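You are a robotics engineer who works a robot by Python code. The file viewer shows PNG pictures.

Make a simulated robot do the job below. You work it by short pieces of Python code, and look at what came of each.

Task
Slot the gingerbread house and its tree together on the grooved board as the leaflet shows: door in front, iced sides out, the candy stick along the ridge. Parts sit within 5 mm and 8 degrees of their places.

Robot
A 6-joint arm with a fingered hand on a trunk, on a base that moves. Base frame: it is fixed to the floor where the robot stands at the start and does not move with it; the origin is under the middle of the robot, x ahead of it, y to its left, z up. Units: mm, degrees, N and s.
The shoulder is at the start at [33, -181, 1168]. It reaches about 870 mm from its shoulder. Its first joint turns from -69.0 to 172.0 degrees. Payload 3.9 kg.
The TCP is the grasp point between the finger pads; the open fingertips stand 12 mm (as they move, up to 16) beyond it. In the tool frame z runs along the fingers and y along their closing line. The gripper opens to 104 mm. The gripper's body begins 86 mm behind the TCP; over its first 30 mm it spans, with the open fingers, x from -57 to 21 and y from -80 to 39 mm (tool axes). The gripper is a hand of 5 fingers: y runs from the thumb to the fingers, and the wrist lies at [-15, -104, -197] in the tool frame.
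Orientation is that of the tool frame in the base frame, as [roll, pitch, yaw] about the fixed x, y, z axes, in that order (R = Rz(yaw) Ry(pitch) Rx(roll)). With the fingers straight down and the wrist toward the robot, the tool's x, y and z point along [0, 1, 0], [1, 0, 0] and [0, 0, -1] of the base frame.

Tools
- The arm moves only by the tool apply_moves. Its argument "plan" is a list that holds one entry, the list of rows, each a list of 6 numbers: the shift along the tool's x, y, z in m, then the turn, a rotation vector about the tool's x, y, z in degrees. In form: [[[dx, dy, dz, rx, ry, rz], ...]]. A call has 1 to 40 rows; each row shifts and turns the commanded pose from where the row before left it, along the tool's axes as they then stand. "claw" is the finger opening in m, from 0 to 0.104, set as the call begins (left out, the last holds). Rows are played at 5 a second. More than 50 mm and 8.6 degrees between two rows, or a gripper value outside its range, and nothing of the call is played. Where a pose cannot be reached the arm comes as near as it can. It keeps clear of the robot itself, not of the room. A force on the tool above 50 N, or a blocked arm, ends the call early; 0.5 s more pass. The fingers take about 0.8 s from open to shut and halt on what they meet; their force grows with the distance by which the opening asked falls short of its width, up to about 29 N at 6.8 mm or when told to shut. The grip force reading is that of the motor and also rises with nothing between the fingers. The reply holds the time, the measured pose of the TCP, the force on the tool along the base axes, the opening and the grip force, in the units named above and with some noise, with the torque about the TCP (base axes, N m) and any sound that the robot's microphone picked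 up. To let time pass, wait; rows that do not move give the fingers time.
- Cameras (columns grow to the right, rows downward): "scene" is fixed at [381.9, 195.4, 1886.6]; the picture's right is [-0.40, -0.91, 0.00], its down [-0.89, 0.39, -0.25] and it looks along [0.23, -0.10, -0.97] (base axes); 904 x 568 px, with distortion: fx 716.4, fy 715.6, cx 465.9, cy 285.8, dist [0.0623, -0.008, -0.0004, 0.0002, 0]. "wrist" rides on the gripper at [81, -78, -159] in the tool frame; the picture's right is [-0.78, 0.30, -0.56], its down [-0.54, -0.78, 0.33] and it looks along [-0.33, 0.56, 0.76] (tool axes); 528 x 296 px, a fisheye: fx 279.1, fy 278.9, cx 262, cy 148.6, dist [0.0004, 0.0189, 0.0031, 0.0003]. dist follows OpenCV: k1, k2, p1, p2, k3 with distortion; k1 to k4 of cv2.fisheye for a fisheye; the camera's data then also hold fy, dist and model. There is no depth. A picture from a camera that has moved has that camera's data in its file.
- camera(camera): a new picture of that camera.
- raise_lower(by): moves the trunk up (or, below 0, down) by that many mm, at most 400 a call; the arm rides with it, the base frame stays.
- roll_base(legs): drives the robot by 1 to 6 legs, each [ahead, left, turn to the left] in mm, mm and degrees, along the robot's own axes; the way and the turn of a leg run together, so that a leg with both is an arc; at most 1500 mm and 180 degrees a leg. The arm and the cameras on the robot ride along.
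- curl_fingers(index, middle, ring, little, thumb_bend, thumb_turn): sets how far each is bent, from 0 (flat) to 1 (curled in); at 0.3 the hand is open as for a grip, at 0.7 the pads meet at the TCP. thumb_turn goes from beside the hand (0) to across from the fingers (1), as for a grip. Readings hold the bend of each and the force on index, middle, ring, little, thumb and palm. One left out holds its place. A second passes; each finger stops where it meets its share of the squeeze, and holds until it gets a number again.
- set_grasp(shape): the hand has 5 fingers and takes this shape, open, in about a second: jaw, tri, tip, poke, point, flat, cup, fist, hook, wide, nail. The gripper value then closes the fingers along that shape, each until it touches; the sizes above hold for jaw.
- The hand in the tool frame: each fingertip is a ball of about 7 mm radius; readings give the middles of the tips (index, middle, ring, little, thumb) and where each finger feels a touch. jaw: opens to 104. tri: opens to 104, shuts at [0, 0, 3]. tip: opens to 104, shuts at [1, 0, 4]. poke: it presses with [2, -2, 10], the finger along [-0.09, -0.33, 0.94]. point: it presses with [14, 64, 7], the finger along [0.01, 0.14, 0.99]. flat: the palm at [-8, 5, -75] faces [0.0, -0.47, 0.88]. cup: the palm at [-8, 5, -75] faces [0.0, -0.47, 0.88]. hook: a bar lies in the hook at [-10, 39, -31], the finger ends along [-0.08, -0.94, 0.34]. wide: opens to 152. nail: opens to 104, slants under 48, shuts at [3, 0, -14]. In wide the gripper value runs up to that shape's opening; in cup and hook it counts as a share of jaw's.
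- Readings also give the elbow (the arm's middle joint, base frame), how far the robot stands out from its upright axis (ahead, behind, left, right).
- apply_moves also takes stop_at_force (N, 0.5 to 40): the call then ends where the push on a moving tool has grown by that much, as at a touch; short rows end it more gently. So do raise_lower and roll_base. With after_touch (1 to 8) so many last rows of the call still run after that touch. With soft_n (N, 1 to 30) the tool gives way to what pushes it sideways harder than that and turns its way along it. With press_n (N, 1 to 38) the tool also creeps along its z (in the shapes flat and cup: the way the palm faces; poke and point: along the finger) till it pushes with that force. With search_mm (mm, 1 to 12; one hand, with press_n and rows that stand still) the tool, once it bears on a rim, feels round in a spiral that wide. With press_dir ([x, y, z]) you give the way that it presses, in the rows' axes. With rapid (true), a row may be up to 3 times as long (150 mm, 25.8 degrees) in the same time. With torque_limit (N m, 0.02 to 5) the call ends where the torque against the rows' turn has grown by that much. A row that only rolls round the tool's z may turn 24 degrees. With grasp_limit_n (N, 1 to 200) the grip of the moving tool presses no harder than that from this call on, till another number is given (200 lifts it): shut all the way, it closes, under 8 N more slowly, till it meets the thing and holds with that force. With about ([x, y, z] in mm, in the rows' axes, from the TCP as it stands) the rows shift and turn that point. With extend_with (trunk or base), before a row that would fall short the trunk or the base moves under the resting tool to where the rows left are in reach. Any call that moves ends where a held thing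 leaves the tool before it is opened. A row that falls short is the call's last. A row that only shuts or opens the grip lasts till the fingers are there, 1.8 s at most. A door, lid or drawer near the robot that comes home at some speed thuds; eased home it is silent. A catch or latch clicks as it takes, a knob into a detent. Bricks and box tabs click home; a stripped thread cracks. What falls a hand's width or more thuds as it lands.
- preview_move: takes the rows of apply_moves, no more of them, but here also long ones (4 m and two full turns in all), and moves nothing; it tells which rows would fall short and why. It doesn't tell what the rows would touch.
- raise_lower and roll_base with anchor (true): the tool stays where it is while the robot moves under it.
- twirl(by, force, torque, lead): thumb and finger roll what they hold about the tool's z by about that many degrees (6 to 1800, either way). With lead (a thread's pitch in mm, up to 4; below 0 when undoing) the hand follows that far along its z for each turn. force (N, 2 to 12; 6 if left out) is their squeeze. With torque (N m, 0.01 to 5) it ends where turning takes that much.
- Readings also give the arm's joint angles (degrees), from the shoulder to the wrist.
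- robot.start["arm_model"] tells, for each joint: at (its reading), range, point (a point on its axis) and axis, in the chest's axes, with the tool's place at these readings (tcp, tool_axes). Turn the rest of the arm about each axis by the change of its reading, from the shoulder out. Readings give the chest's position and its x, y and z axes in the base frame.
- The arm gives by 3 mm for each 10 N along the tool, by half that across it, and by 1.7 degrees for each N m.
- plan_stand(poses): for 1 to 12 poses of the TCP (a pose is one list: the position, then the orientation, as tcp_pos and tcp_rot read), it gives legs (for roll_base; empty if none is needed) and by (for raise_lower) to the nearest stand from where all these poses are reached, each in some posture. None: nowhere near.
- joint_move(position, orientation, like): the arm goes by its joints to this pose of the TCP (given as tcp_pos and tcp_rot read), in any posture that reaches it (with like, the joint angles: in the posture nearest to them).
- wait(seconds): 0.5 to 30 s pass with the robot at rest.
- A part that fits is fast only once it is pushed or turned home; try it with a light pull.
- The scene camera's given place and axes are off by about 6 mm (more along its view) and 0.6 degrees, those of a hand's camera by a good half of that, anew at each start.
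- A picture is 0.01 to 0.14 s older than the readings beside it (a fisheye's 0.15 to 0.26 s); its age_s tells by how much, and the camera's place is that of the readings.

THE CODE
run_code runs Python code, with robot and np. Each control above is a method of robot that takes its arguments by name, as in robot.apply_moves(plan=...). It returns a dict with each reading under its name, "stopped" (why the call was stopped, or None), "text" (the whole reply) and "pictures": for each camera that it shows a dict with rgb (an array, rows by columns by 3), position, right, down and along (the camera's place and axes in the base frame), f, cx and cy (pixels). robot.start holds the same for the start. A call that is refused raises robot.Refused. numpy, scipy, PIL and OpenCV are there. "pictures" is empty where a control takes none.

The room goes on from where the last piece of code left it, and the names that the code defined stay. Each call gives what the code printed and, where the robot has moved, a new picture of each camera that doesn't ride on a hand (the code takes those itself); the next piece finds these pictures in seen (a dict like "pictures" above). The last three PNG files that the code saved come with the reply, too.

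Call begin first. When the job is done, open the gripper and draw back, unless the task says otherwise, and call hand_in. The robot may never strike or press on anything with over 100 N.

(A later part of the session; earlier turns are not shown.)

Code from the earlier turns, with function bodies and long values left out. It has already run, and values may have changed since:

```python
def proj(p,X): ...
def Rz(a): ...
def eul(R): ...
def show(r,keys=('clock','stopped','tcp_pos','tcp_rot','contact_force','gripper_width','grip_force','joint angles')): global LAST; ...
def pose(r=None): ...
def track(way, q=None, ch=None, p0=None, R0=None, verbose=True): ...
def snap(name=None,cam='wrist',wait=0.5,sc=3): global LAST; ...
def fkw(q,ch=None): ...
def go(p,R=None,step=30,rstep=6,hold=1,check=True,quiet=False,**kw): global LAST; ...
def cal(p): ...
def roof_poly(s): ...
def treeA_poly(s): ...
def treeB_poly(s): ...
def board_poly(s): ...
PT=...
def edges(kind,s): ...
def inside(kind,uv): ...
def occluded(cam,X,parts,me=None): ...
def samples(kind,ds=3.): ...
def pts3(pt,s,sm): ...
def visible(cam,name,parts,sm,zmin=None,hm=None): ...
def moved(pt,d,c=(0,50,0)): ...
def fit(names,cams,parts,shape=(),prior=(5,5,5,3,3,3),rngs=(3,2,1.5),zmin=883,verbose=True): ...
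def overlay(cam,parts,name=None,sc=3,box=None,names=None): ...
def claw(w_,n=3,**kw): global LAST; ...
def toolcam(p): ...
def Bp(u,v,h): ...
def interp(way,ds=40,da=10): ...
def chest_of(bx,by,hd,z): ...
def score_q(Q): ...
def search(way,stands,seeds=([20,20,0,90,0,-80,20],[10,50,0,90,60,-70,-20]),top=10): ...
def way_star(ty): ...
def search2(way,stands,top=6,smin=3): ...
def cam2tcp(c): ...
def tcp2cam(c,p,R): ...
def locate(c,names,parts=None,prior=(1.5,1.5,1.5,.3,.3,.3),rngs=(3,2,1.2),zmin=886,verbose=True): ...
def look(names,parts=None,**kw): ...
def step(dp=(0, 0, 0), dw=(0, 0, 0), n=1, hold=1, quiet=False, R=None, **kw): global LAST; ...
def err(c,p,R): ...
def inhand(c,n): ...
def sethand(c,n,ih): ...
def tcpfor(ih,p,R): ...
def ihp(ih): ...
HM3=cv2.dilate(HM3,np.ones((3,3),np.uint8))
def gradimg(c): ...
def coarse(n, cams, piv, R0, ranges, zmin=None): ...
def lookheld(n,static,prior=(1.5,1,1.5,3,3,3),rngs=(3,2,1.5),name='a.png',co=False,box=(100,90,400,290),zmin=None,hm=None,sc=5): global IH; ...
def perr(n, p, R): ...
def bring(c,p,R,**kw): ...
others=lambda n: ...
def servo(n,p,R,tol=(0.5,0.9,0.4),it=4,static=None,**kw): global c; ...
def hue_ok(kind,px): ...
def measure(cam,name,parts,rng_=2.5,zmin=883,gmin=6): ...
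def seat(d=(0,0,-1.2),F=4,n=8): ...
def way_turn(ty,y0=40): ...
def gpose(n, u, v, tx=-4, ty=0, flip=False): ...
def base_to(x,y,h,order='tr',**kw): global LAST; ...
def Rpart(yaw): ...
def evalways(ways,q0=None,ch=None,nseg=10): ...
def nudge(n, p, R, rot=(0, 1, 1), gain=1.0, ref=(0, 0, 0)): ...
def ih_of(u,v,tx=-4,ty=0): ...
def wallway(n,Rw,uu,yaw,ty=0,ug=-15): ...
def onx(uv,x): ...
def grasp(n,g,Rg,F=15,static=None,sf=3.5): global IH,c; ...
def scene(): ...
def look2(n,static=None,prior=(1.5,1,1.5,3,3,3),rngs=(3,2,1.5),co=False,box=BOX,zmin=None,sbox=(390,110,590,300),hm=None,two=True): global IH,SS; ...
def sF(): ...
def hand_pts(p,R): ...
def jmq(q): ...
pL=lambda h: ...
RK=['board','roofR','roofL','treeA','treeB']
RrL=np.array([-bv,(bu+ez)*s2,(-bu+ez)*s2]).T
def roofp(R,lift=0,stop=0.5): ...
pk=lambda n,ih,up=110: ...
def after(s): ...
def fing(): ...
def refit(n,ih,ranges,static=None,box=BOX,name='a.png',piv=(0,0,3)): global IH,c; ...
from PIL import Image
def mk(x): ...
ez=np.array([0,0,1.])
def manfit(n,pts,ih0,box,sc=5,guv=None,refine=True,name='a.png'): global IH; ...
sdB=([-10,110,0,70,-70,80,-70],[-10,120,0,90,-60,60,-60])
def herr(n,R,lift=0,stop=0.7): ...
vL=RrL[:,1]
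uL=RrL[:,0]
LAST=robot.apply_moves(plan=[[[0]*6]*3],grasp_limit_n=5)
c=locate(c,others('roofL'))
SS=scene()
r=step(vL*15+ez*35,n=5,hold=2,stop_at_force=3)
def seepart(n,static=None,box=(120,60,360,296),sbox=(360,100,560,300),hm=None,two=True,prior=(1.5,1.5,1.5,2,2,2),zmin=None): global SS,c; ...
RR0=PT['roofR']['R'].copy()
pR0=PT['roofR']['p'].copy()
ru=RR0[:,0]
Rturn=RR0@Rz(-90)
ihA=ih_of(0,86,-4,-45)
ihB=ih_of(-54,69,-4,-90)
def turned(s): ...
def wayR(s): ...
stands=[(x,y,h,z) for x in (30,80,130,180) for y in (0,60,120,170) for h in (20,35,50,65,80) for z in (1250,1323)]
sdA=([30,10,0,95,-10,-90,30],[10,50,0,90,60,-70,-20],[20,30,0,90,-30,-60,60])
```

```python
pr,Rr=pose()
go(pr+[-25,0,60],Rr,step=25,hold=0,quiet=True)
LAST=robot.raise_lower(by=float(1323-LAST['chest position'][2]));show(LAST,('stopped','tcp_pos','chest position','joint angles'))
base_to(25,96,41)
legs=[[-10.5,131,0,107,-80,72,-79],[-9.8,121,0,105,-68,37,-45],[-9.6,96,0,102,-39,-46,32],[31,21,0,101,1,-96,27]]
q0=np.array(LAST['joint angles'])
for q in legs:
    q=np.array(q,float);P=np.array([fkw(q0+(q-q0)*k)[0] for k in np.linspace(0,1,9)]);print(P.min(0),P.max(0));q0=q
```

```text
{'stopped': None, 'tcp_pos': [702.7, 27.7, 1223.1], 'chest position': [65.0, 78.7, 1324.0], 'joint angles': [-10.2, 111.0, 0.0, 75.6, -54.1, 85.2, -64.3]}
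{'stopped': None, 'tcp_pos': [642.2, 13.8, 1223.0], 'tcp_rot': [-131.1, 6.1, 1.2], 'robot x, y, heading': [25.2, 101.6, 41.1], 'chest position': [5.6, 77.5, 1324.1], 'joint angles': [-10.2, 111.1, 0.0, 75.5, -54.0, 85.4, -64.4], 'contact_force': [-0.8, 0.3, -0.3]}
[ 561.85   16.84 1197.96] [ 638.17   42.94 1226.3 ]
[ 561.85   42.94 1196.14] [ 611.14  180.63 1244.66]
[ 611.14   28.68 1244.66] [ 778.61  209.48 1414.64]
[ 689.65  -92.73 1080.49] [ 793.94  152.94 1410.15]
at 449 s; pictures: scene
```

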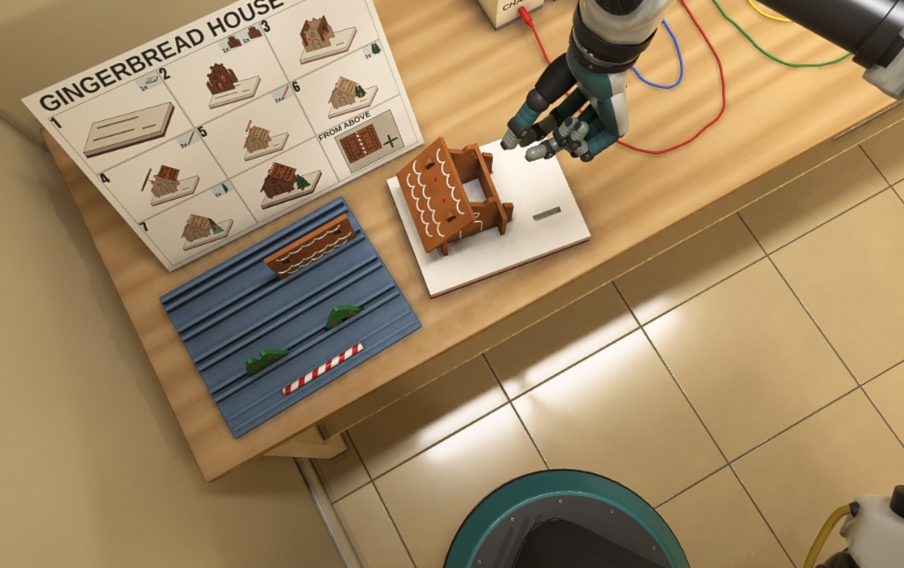

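```python
qa=np.array(legs[-1],float);pa,Ra_,_=fkw(qa)
o=track([(np.array([660,130,1160.]),Ra_)],q=qa,p0=pa,R0=Ra_);qe=o[0][2]
q0=np.array(legs[2],float);P=np.array([fkw(q0+(qe-q0)*k)[0] for k in np.linspace(0,1,9)]);print(P.round())
assert P[:,2].min()>1140
for q in legs[:3]+[qe]:
    LAST=jmq(q)
    assert not LAST['stopped']
```

```text
[ 660.  130. 1160.] margin 4 err 0.0 [  36.   25.  111.    6. -111.   27.]
[[ 779.   29. 1410.]
 [ 783.  -27. 1401.]
 [ 782.  -70. 1371.]
 [ 777.  -91. 1326.]
 [ 768.  -87. 1275.]
 [ 753.  -58. 1226.]
 [ 731.   -7. 1187.]
 [ 700.   58. 1164.]
 [ 660.  130. 1160.]]
{'clock': 451.3, 'stopped': None, 'tcp_pos': [562.8, 42.2, 1196.8], 'tcp_rot': [-168.7, 0.2, 53.0], 'contact_force': [-1.2, -0.7, 0.2], 'gripper_width': 17.4, 'grip_force': 0.1, 'joint angles': [-10.4, 131.5, 0.0, 107.4, -79.8, 71.8, -78.6]}
{'clock': 452.9, 'stopped': None, 'tcp_pos': [610.0, 179.6, 1246.0], 'tcp_rot': [-119.9, -28.6, 7.0], 'contact_force': [-0.6, 0.4, -0.3], 'gripper_width': 17.4, 'grip_force': 0.0, 'joint angles': [-9.2, 121.4, 0.0, 105.6, -68.3, 37.1, -44.3]}
Traceback (most recent call last):
  File "code108", line 6, in <module>
    LAST=jmq(q)
  File "code71", line 3, in jmq
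    p_,R_,_=fkw(np.array(q,float));return jm(p_,R_,q)
                                          ~~^^^^^^^^^
  File "code10", line 7, in jm
    r=robot.joint_move(position=[float(x) for x in p],orientation=[float(x) for x in eul(R)],like=[float(x) for x in like]);show(r);return r
Refused: it found no way there; nothing moved
at 453 s; pictures: scene
```

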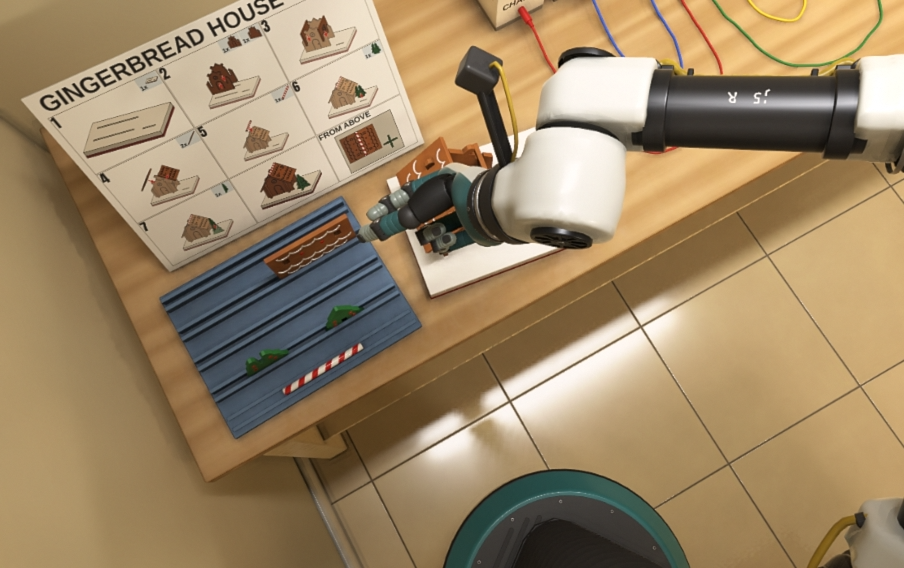

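```python
def jpath(q1,n):
    global LAST
    q0=np.array(LAST['joint angles'],float);q1=np.array(q1,float)
    for k in np.linspace(0,1,n+1)[1:]:
        q=q0+(q1-q0)*k
        try: LAST=jmq(q)
        except robot.Refused as e: print('refused',q.round(),e);return False
        if LAST['stopped'] or np.abs(np.array(LAST['joint angles'])-q).max()>15: print('off',q.round());return False
    return True
ok=jpath(legs[2],3)
```

```text
{'clock': 454.4, 'stopped': None, 'tcp_pos': [662.9, 208.3, 1337.9], 'tcp_rot': [-76.9, -6.1, -30.6], 'contact_force': [0.0, 0.9, 0.4], 'gripper_width': 17.4, 'grip_force': 0.0, 'joint angles': [-8.8, 114.0, 0.0, 104.8, -60.4, 9.3, -15.9]}
{'clock': 455.9, 'stopped': None, 'tcp_pos': [729.1, 146.4, 1404.9], 'tcp_rot': [-48.9, 35.3, -42.4], 'contact_force': [-0.5, 0.2, 0.6], 'gripper_width': 17.4, 'grip_force': 0.0, 'joint angles': [-8.8, 104.3, 0.0, 104.2, -46.1, -18.3, 3.7]}
{'clock': 457.4, 'stopped': None, 'tcp_pos': [776.5, 26.9, 1413.0], 'tcp_rot': [17.1, 68.4, -2.4], 'contact_force': [-0.4, 0.1, 0.4], 'gripper_width': 17.4, 'grip_force': 0.1, 'joint angles': [-7.7, 94.5, 0.0, 103.2, -37.7, -45.2, 28.5]}
at 457 s; pictures: scene
```

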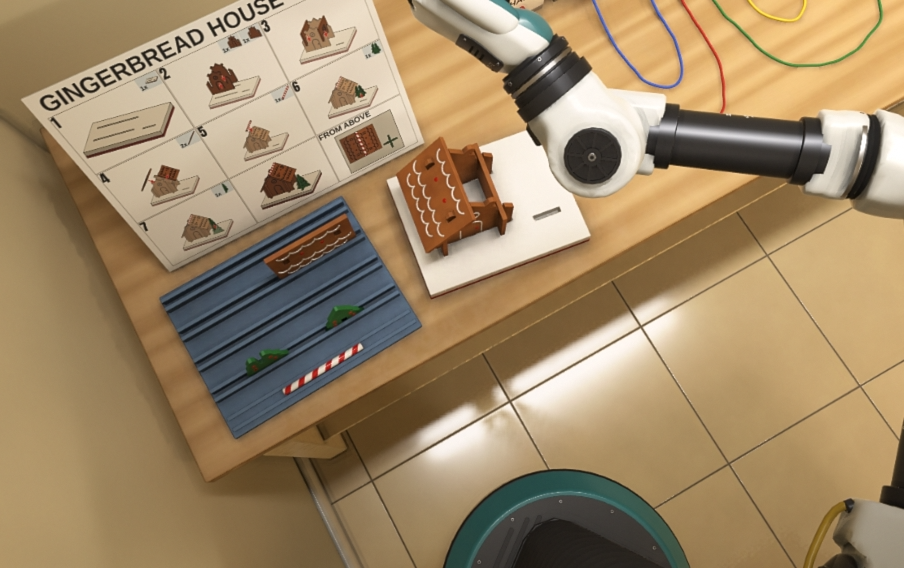

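```python
qe=np.array([34,25,0,108,4,-103,27.])
q0=np.array(LAST['joint angles'],float);P=np.array([fkw(q0+(qe-q0)*k)[0] for k in np.linspace(0,1,9)]);print(P.round())
assert P[:,2].min()>1130
ok=jpath(qe,3)
c=cal(snap('w.png'))
```

```text
[[ 772.   29. 1417.]
 [ 780.  -24. 1403.]
 [ 783.  -63. 1371.]
 [ 782.  -82. 1325.]
 [ 776.  -78. 1273.]
 [ 764.  -51. 1223.]
 [ 745.   -2. 1182.]
 [ 718.   62. 1154.]
 [ 681.  135. 1144.]]
{'clock': 458.8, 'stopped': None, 'tcp_pos': [782.4, -78.3, 1341.0], 'tcp_rot': [108.0, 53.8, 63.8], 'contact_force': [0.0, -0.9, -0.4], 'gripper_width': 16.9, 'grip_force': 0.1, 'joint angles': [0.3, 79.8, 0.0, 106.5, -20.7, -67.7, 36.1]}
{'clock': 460.7, 'stopped': None, 'tcp_pos': [759.7, -34.9, 1201.4], 'tcp_rot': [147.8, 26.0, 83.6], 'contact_force': [-0.3, 0.2, -0.4], 'gripper_width': 16.9, 'grip_force': 0.1, 'joint angles': [20.1, 47.5, 0.0, 106.7, -10.8, -84.1, 27.3]}
{'clock': 462.9, 'stopped': None, 'tcp_pos': [682.1, 134.9, 1142.6], 'tcp_rot': [173.3, 0.1, 99.6], 'contact_force': [-0.2, -0.4, -0.1], 'gripper_width': 16.9, 'grip_force': 0.1, 'joint angles': [34.5, 24.4, 0.0, 108.3, 3.0, -103.6, 26.4]}
at 463 s; pictures: scene, w.png
```

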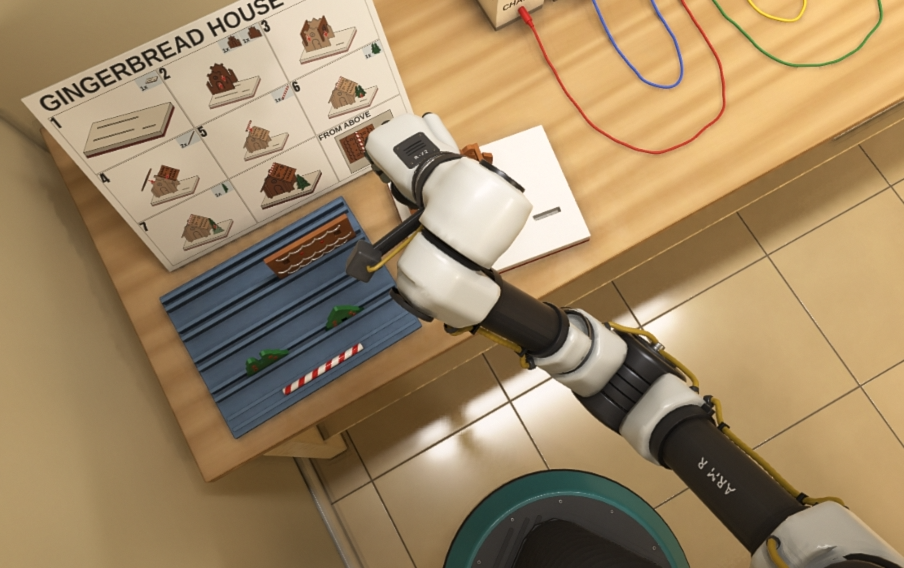

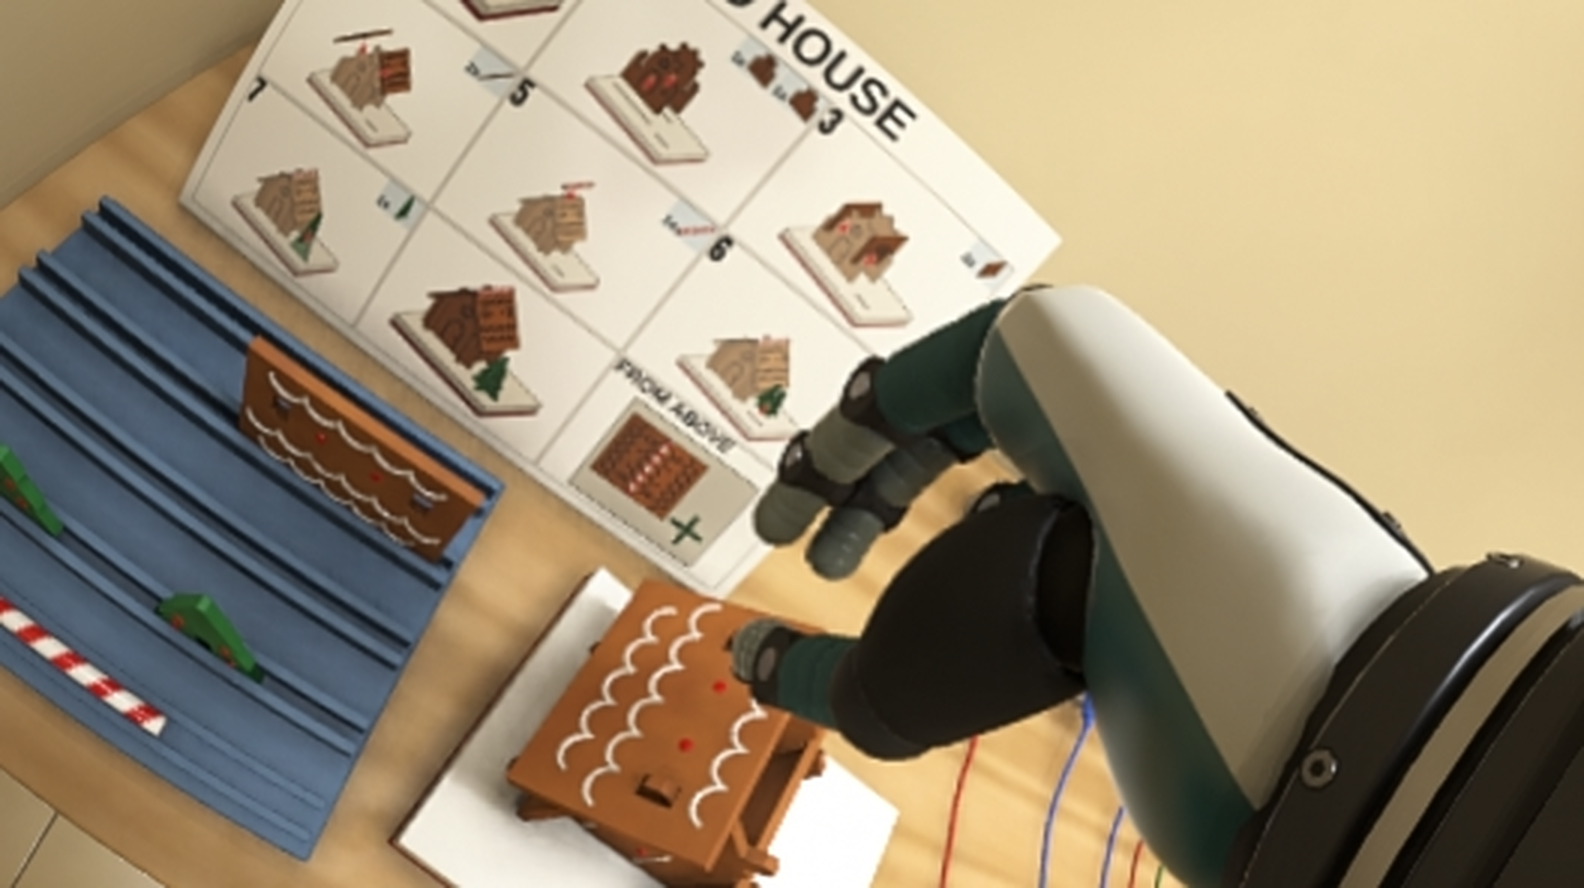

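```python
base_to(30,60,65)
w=wayR(60)
track([(w[0][0]+ez*60,w[0][1])]+w)
claw(30,n=2)
go(w[0][0]+ez*60,w[0][1],hold=0,quiet=True)
go(w[0][0],w[0][1],step=20,hold=2)
c=look([k for k in PT]);overlay(c,PT,'a.png',3,(0,0,528,296))
print(err(c,*w[1]))
```

```text
{'stopped': None, 'tcp_pos': [614.6, 359.9, 1142.4], 'tcp_rot': [173.3, 0.2, 123.6], 'robot x, y, heading': [28.5, 60.9, 64.8], 'chest position': [20.1, 32.1, 1324.0], 'joint angles': [34.4, 24.3, 0.0, 108.4, 3.0, -103.7, 26.4], 'contact_force': [-0.6, -0.1, 0.2]}
[ 725.98  295.76 1041.94] margin 12 err 0.0 [ 47.  16.  49. -46. -90.  25.]
[725.98 295.76 981.94] margin 28 err 0.0 [ 45.  15.  41. -47. -84.  33.]
[732.86 268.24 953.74] margin 32 err 0.0 [ 40.  17.  43. -45. -82.  34.]
[ 732.86  268.24 1013.74] margin 27 err 0.0 [ 41.  19.  53. -44. -88.  26.]
[730.31 288.1  999.24] margin 25 err 0.0 [ -9.  57.  93.  22. -31.  98.]
[730.31 288.1  929.24] margin 55 err 0.0 [ -4.  45.  83.  21. -27.  86.]
[731.47 259.77 957.44] margin 53 err 0.0 [-13.  55.  89.  18. -23. 101.]
[ 727.45  306.62 1013.96] margin 31 err 0.0 [ 28.  31.  83.  -2. -84.  48.]
[727.45 306.62 983.96] margin 33 err 0.0 [ 26.  30.  80.  -4. -80.  50.]
[ 727.45  306.62 1083.96] margin 21 err 0.0 [ 34.  33.  87.  -1. -94.  45.]
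w 29.1 F 0.1 [0.1, 0.1, 0.0, 0.0, 0.0, 0.0] [[8.4, 22.7, 4.2], [-8.5, 21.5, 4.1], [-25.7, -7.0, -56.1], [-36.1, -7.9, -61.9], [-0.6, -23.0, 2.5]] [0.1, -0.4, 0.5] None
{'clock': 470.4, 'stopped': None, 'tcp_pos': [726.7, 296.9, 981.7], 'tcp_rot': [175.8, 44.8, 97.7], 'contact_force': [-0.2, -0.2, 0.2], 'gripper_width': 29.2, 'grip_force': 0.0, 'joint angles': [45.0, 15.0, 0.0, 41.6, -47.4, -84.3, 33.1]}
locate n 228 med 0.2 d [-0.29 -0.2  -0.15  0.05  0.15  0.15] tcp [725.86 296.89 981.49] vs read [-1.04 -0.01 -0.51] [ 0.01  0.18 -0.11]
(array([  7.  , -28.64, -27.75]), array([-0.11, -0.18,  0.29]))
at 471 s; pictures: scene, a.png
```

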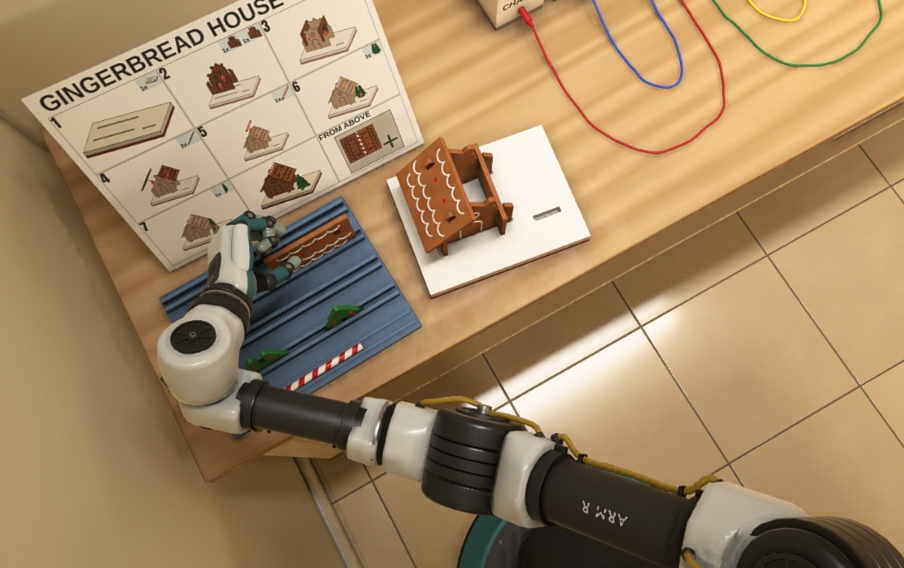

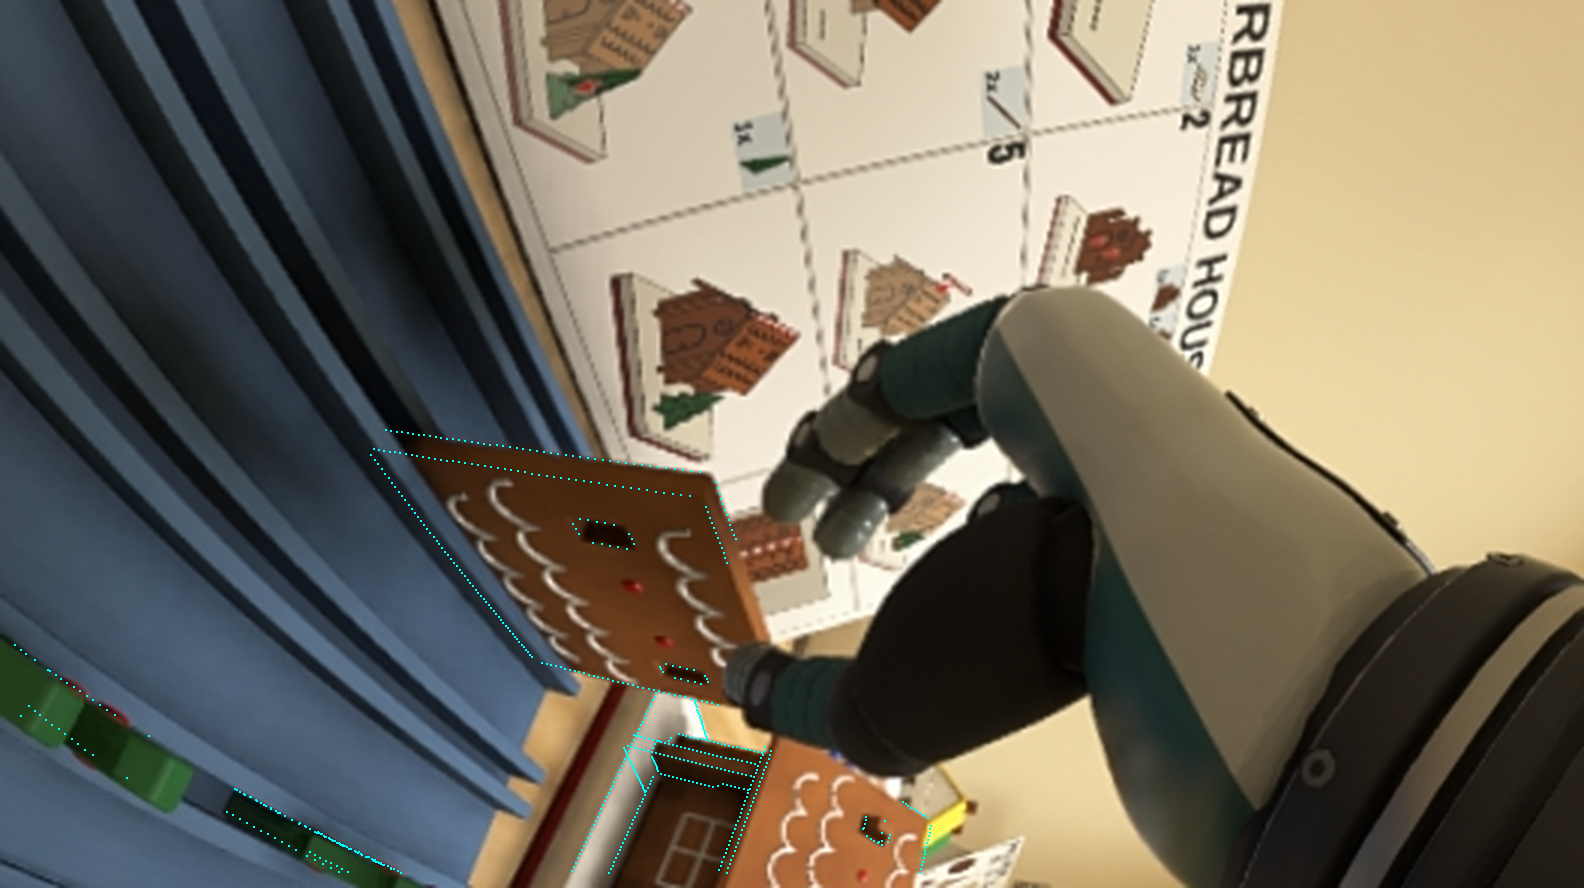

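```python
grasp('roofR',w[1][0],w[1][1],F=14);fing()
ihp(ihA)
overlay(c,PT,'a.png',5,(100,100,360,296))
```

```text
{'stopped': None, 'tcp_pos': [733.8, 268.9, 953.1], 'tcp_rot': [175.3, 45.1, 97.4], 'contact_force': [-0.5, -0.5, -0.6], 'mean force': [-0.06, 0.14, -0.05], 'gripper_width': 29.2, 'grip_force': 0.1}
[0.0, 0.0, 0.0, 0.0, 0.0, 0.1]
locate n 197 med 0.23 d [-0.04 -0.    0.39  0.07  0.    0.07] tcp [734.14 267.95 954.2 ] vs read [ 0.24 -1.05  1.  ] [-0.07  0.03 -0.03]
[-1.28  0.29 -0.46] [0.14 0.28 0.32]
w 11.9 F 0.0 [0.1, 0.1, 0.1, 0.0, 0.1, 0.0] [[7.7, 12.7, 4.0], [-9.0, 12.7, 3.1], [-25.3, -6.7, -54.9], [-36.1, -7.9, -61.9], [-0.2, -15.0, 3.2]] [0.5, -0.7, -0.6] None
w 2.6 F 14.1 [6.0, 7.0, 0.0, 0.0, 13.2, 0.0] [[7.6, 8.9, 2.6], [-8.4, 8.3, 4.3], [-25.3, -6.9, -64.2], [-36.4, -6.9, -67.4], [-0.5, -8.4, 3.0]] [-1.1, 0.0, 0.3] None
locate n 140 med 0.23 d [-0.55  0.57  2.22 -0.05 -0.03  0.3 ] tcp [733.35 266.42 952.07] vs read [ 1.45 -1.58 -0.33] [-0.22  0.12  0.05]
inhand [61.28 -3.98 60.31] rot [ 3.83 45.3   1.29]
[[7.6, 8.9, 2.6], [-8.4, 8.3, 4.3], [-25.4, -5.6, -65.2], [-37.5, -6.8, -70.3], [-0.5, -8.4, 3.0]] [5.9, 7.0, 0.1, 0.0, 13.0, 0.0] [[7.6, 4.6, 2.6], [-7.2, 4.4, 4.5], None, None, [0.7, -3.8, 2.9]] 14.3
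inhand [60.81 -3.74 63.16] rot [ 3.79 44.98  1.57]
at 478 s; pictures: scene, a.png
```

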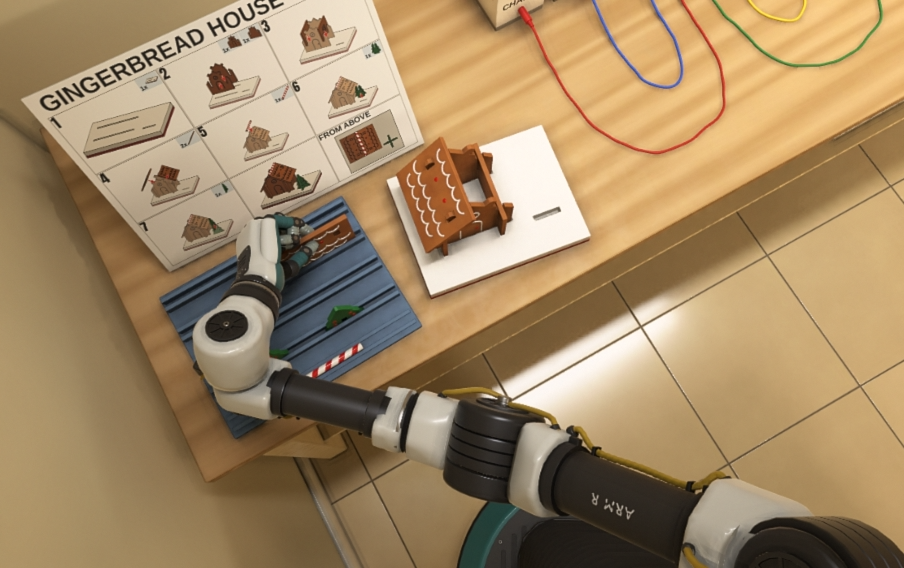

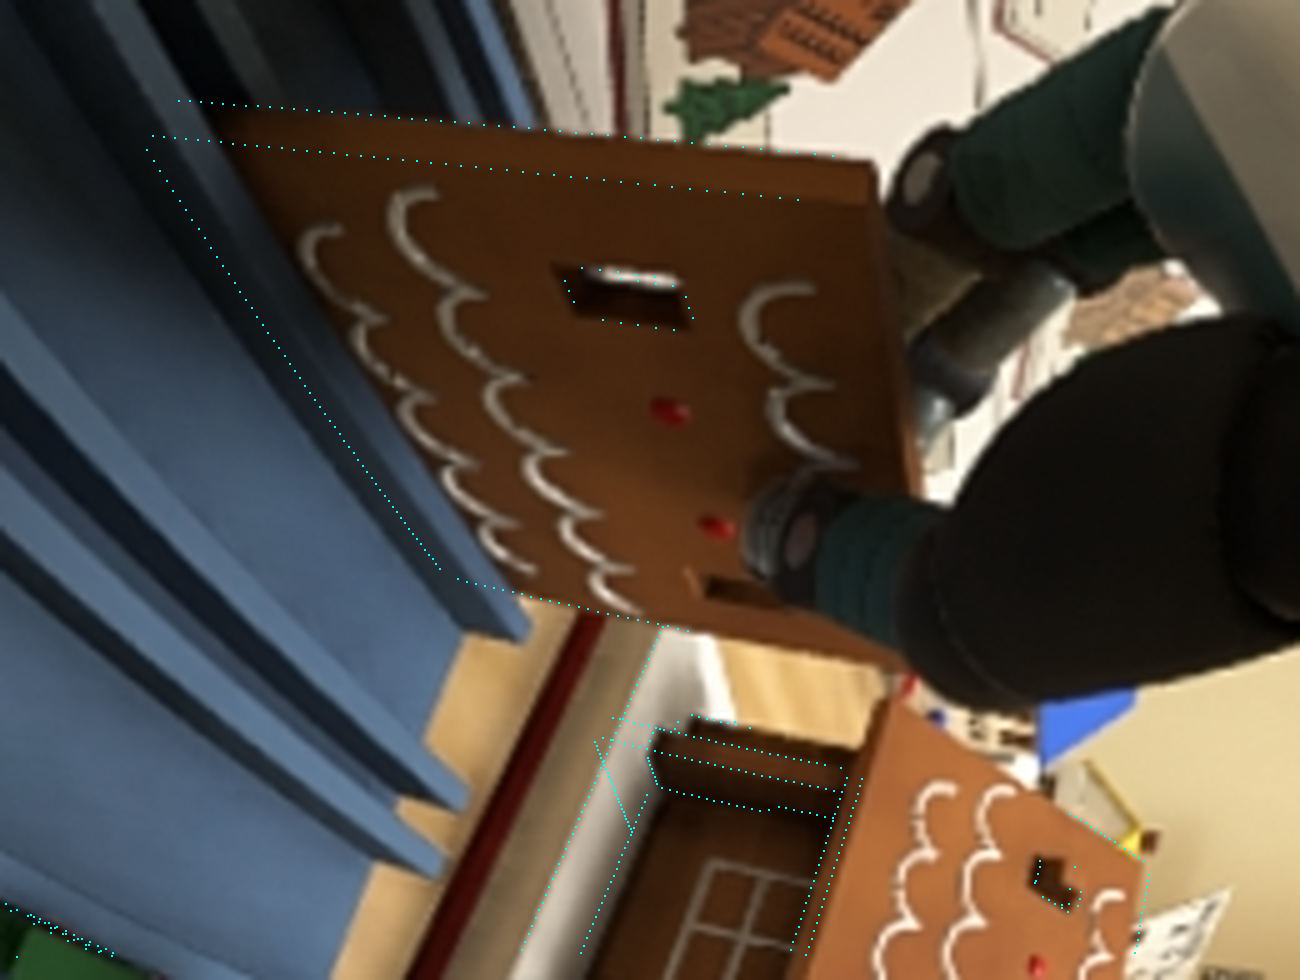

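```python
r=step(ez*20,n=5,hold=0,stop_at_force=5);assert not r['stopped']
step(ez*52,n=4,hold=1,quiet=True)
IH=ihA
c=lookheld('roofR',others('roofR'),box=(100,100,360,296),name='b.png');fing()
b,Rb=tcpfor(IH,turned(60),Rturn)
go(b+ez*85,Rb,step=10,rstep=4,hold=2);fing()
go(b+ez*40,Rb,step=10,rstep=4,hold=2)
c=lookheld('roofR',others('roofR'),box=(60,60,360,296));perr('roofR',turned(60),Rturn);fing()
```

```text
{'stopped': None, 'tcp_pos': [732.5, 267.7, 972.8], 'tcp_rot': [175.3, 45.1, 97.4], 'contact_force': [0.4, -0.5, -0.4], 'mean force': None, 'gripper_width': 2.9, 'grip_force': 13.3}
locate n 229 med 0.17 d [-0.83  0.38  1.59 -0.   -0.04  0.3 ] tcp [ 733.   267.2 1023.8] vs read [ 0.7 -1.6 -1. ] [-0.23  0.2   0.08]
n 82 med 0.19
  roofR d [ 1.28  1.75 -0.68  2.74 -0.41 -1.12] sd [1.   0.38 0.64 0.24 0.25 0.34]
inhand [59.31 -0.6  62.31] rot [ 1.34 46.03  3.07]
[[8.1, 9.1, 3.9], [-10.4, 8.5, 3.5], [-24.1, -4.2, -65.8], [-36.9, -6.1, -71.1], [-0.2, -7.7, 2.5]] [6.8, 6.6, 0.0, 0.0, 13.5, 0.0] [[9.6, 5.3, 3.5], [-9.4, 3.8, 2.6], None, None, [-0.2, -2.0, 2.5]] 13.4
{'clock': 487.5, 'stopped': None, 'tcp_pos': [731.7, 290.2, 1016.2], 'tcp_rot': [175.3, -44.0, 101.9], 'contact_force': [0.4, -0.6, -1.0], 'gripper_width': 2.9, 'grip_force': 14.3, 'joint angles': [-9.6, 61.3, 0.0, 95.1, 26.9, -31.2, 95.8]}
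[[8.3, 8.8, 3.0], [-9.4, 8.4, 2.5], [-24.1, -4.2, -65.8], [-36.9, -6.1, -71.1], [-1.5, -8.1, 3.2]] [6.1, 7.1, 0.0, 0.0, 13.2, 0.1] [[7.7, 4.2, 2.7], [-9.5, 4.3, 3.5], None, None, [-0.7, -3.3, 3.3]] 14.3
{'clock': 489.2, 'stopped': None, 'tcp_pos': [731.2, 288.5, 970.6], 'tcp_rot': [175.2, -44.0, 101.4], 'contact_force': [0.1, 0.5, -0.5], 'gripper_width': 2.9, 'grip_force': 14.6, 'joint angles': [-6.0, 52.7, 0.0, 90.0, 25.4, -30.1, 87.8]}
locate n 32 med 0.24 d [-0.5   0.83 -0.8   0.07  0.02 -0.06] tcp [729.96 288.82 971.5 ] vs read [-1.24  0.32  0.8 ] [-0.1   0.09 -0.07]
n 151 med 0.2
  roofR d [ 0.74 -0.06 -1.96  0.68 -1.07  3.92] sd [0.4  0.25 0.26 0.16 0.11 0.18]
inhand [56.29  1.67 65.37] rot [ 1.23 42.08  4.29]
part err uvn [-36.34   1.07  -1.51] rot [ 0.76 -1.27  3.77]
[[8.3, 8.8, 3.0], [-9.4, 8.4, 2.5], [-24.1, -4.2, -65.8], [-36.9, -6.1, -71.1], [-1.5, -8.1, 3.2]] [6.1, 7.1, 0.1, 0.1, 13.3, 0.1] [[7.7, 4.4, 3.7], [-9.4, 4.6, 3.4], None, None, [-1.2, -2.6, 3.4]] 13.4
at 490 s; pictures: scene, b.png, a.png
```

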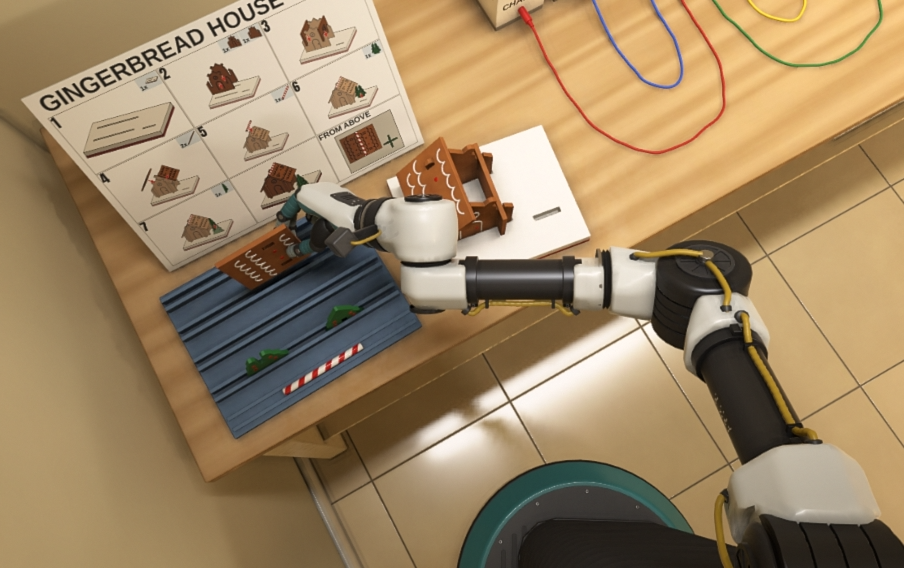

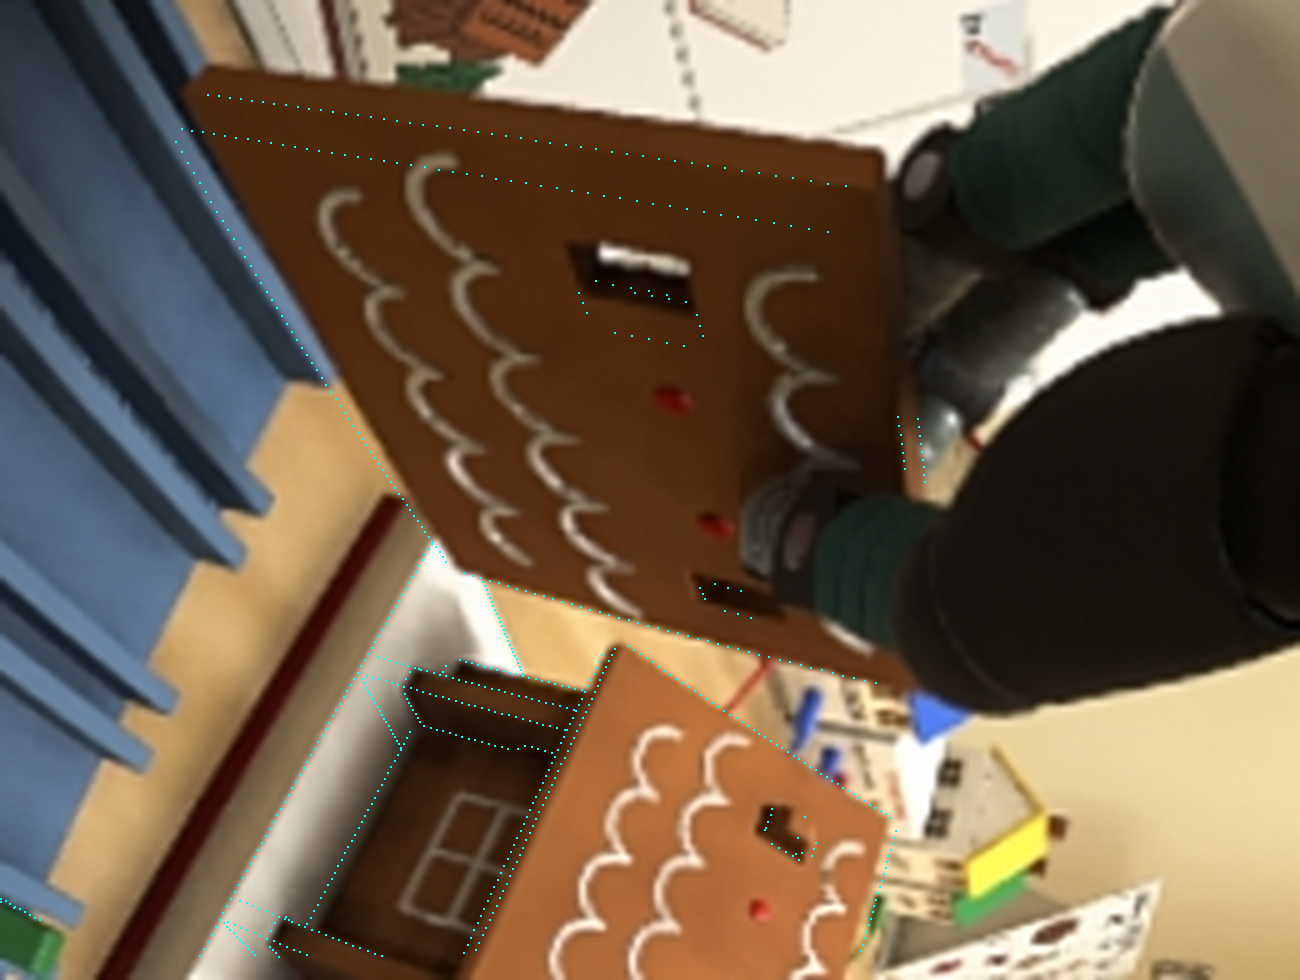

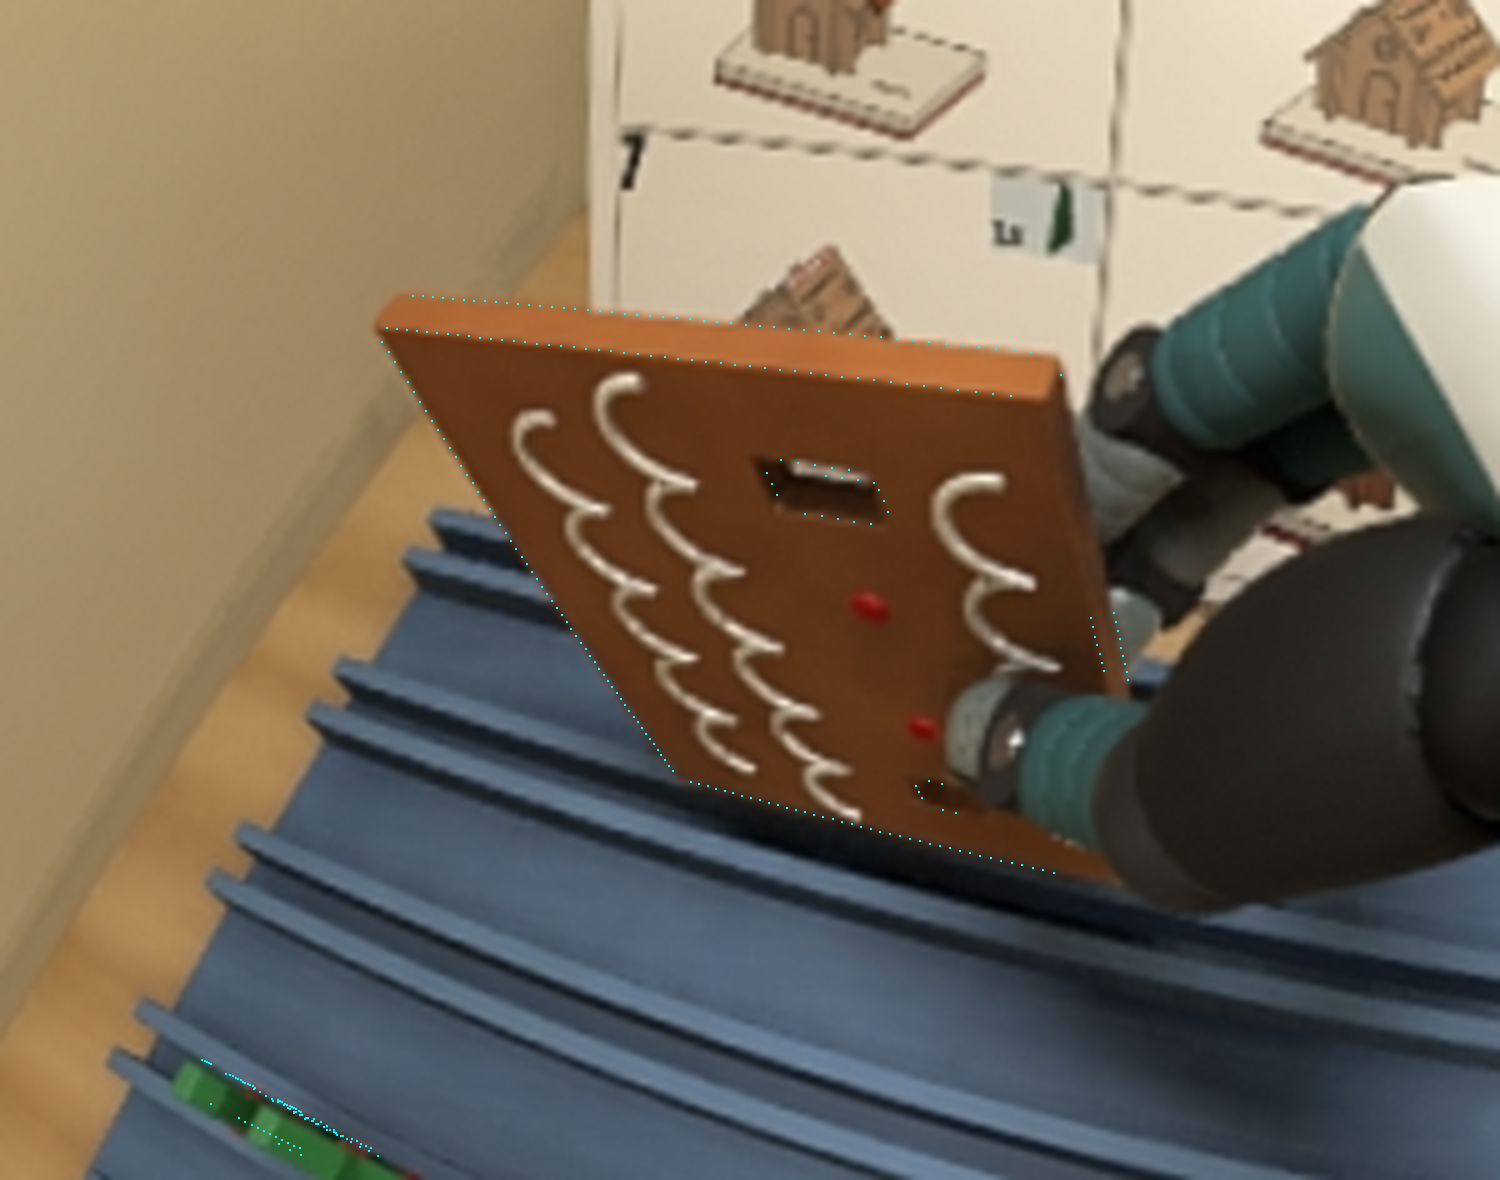

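```python
print(RK)
def ribs(cam,name,box,sc=5,p0=None):
    from PIL import ImageDraw
    p0=pR0 if p0 is None else p0
    im=Image.open(name).convert('RGB');d=ImageDraw.Draw(im)
    for off in (-4.25,4.25):
        X=np.array([p0+ru*s+RR0[:,2]*off+ez*(880-p0[2]) for s in np.arange(-230,80,3)]);uv=(proj(cam,X)+0.5-np.array(box[:2]))*sc
        for x,y in uv: d.ellipse([x-1,y-1,x+1,y+1],fill=(255,255,0))
    im.save(name)
refb=np.array([61.5,49.5,0])
nudge('roofR',turned(60)+ez*21,Rturn,rot=(1,1,1),ref=refb)
B3=(60,60,360,296)
c=lookheld('roofR',others('roofR'),box=B3);perr('roofR',turned(60),Rturn);ribs(c,'a.png',B3)
def eb(n,p,R,pts):
    for X in pts: print(X,R.T@(PT[n]['p']+PT[n]['R']@X-p-R@X))
eb('roofR',turned(60),Rturn,[(61.5,0,0),(61.5,99,0)])
```

```text
['board', 'roofR', 'roofL', 'treeA', 'treeB']
locate n 35 med 0.2 d [-0.17  0.34 -0.29  0.15  0.02 -0.06] tcp [730.39 290.61 950.07] vs read [-0.71  0.11 -0.13] [ 0.01  0.13 -0.01]
n 146 med 0.18
  roofR d [ 0.52 -0.14  1.37 -2.41  2.26 -0.33] sd [0.4  0.31 0.29 0.18 0.12 0.21]
inhand [56.36 -1.81 65.47] rot [ 2.68 42.51  1.25]
part err uvn [-19.82  -1.07   1.86] rot [-2.07  2.39  0.02]
(61.5, 0, 0) [-19.88  -1.1   -0.7 ]
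(61.5, 99, 0) [-19.98  -1.17  -4.28]
at 492 s; pictures: scene, a.png
```

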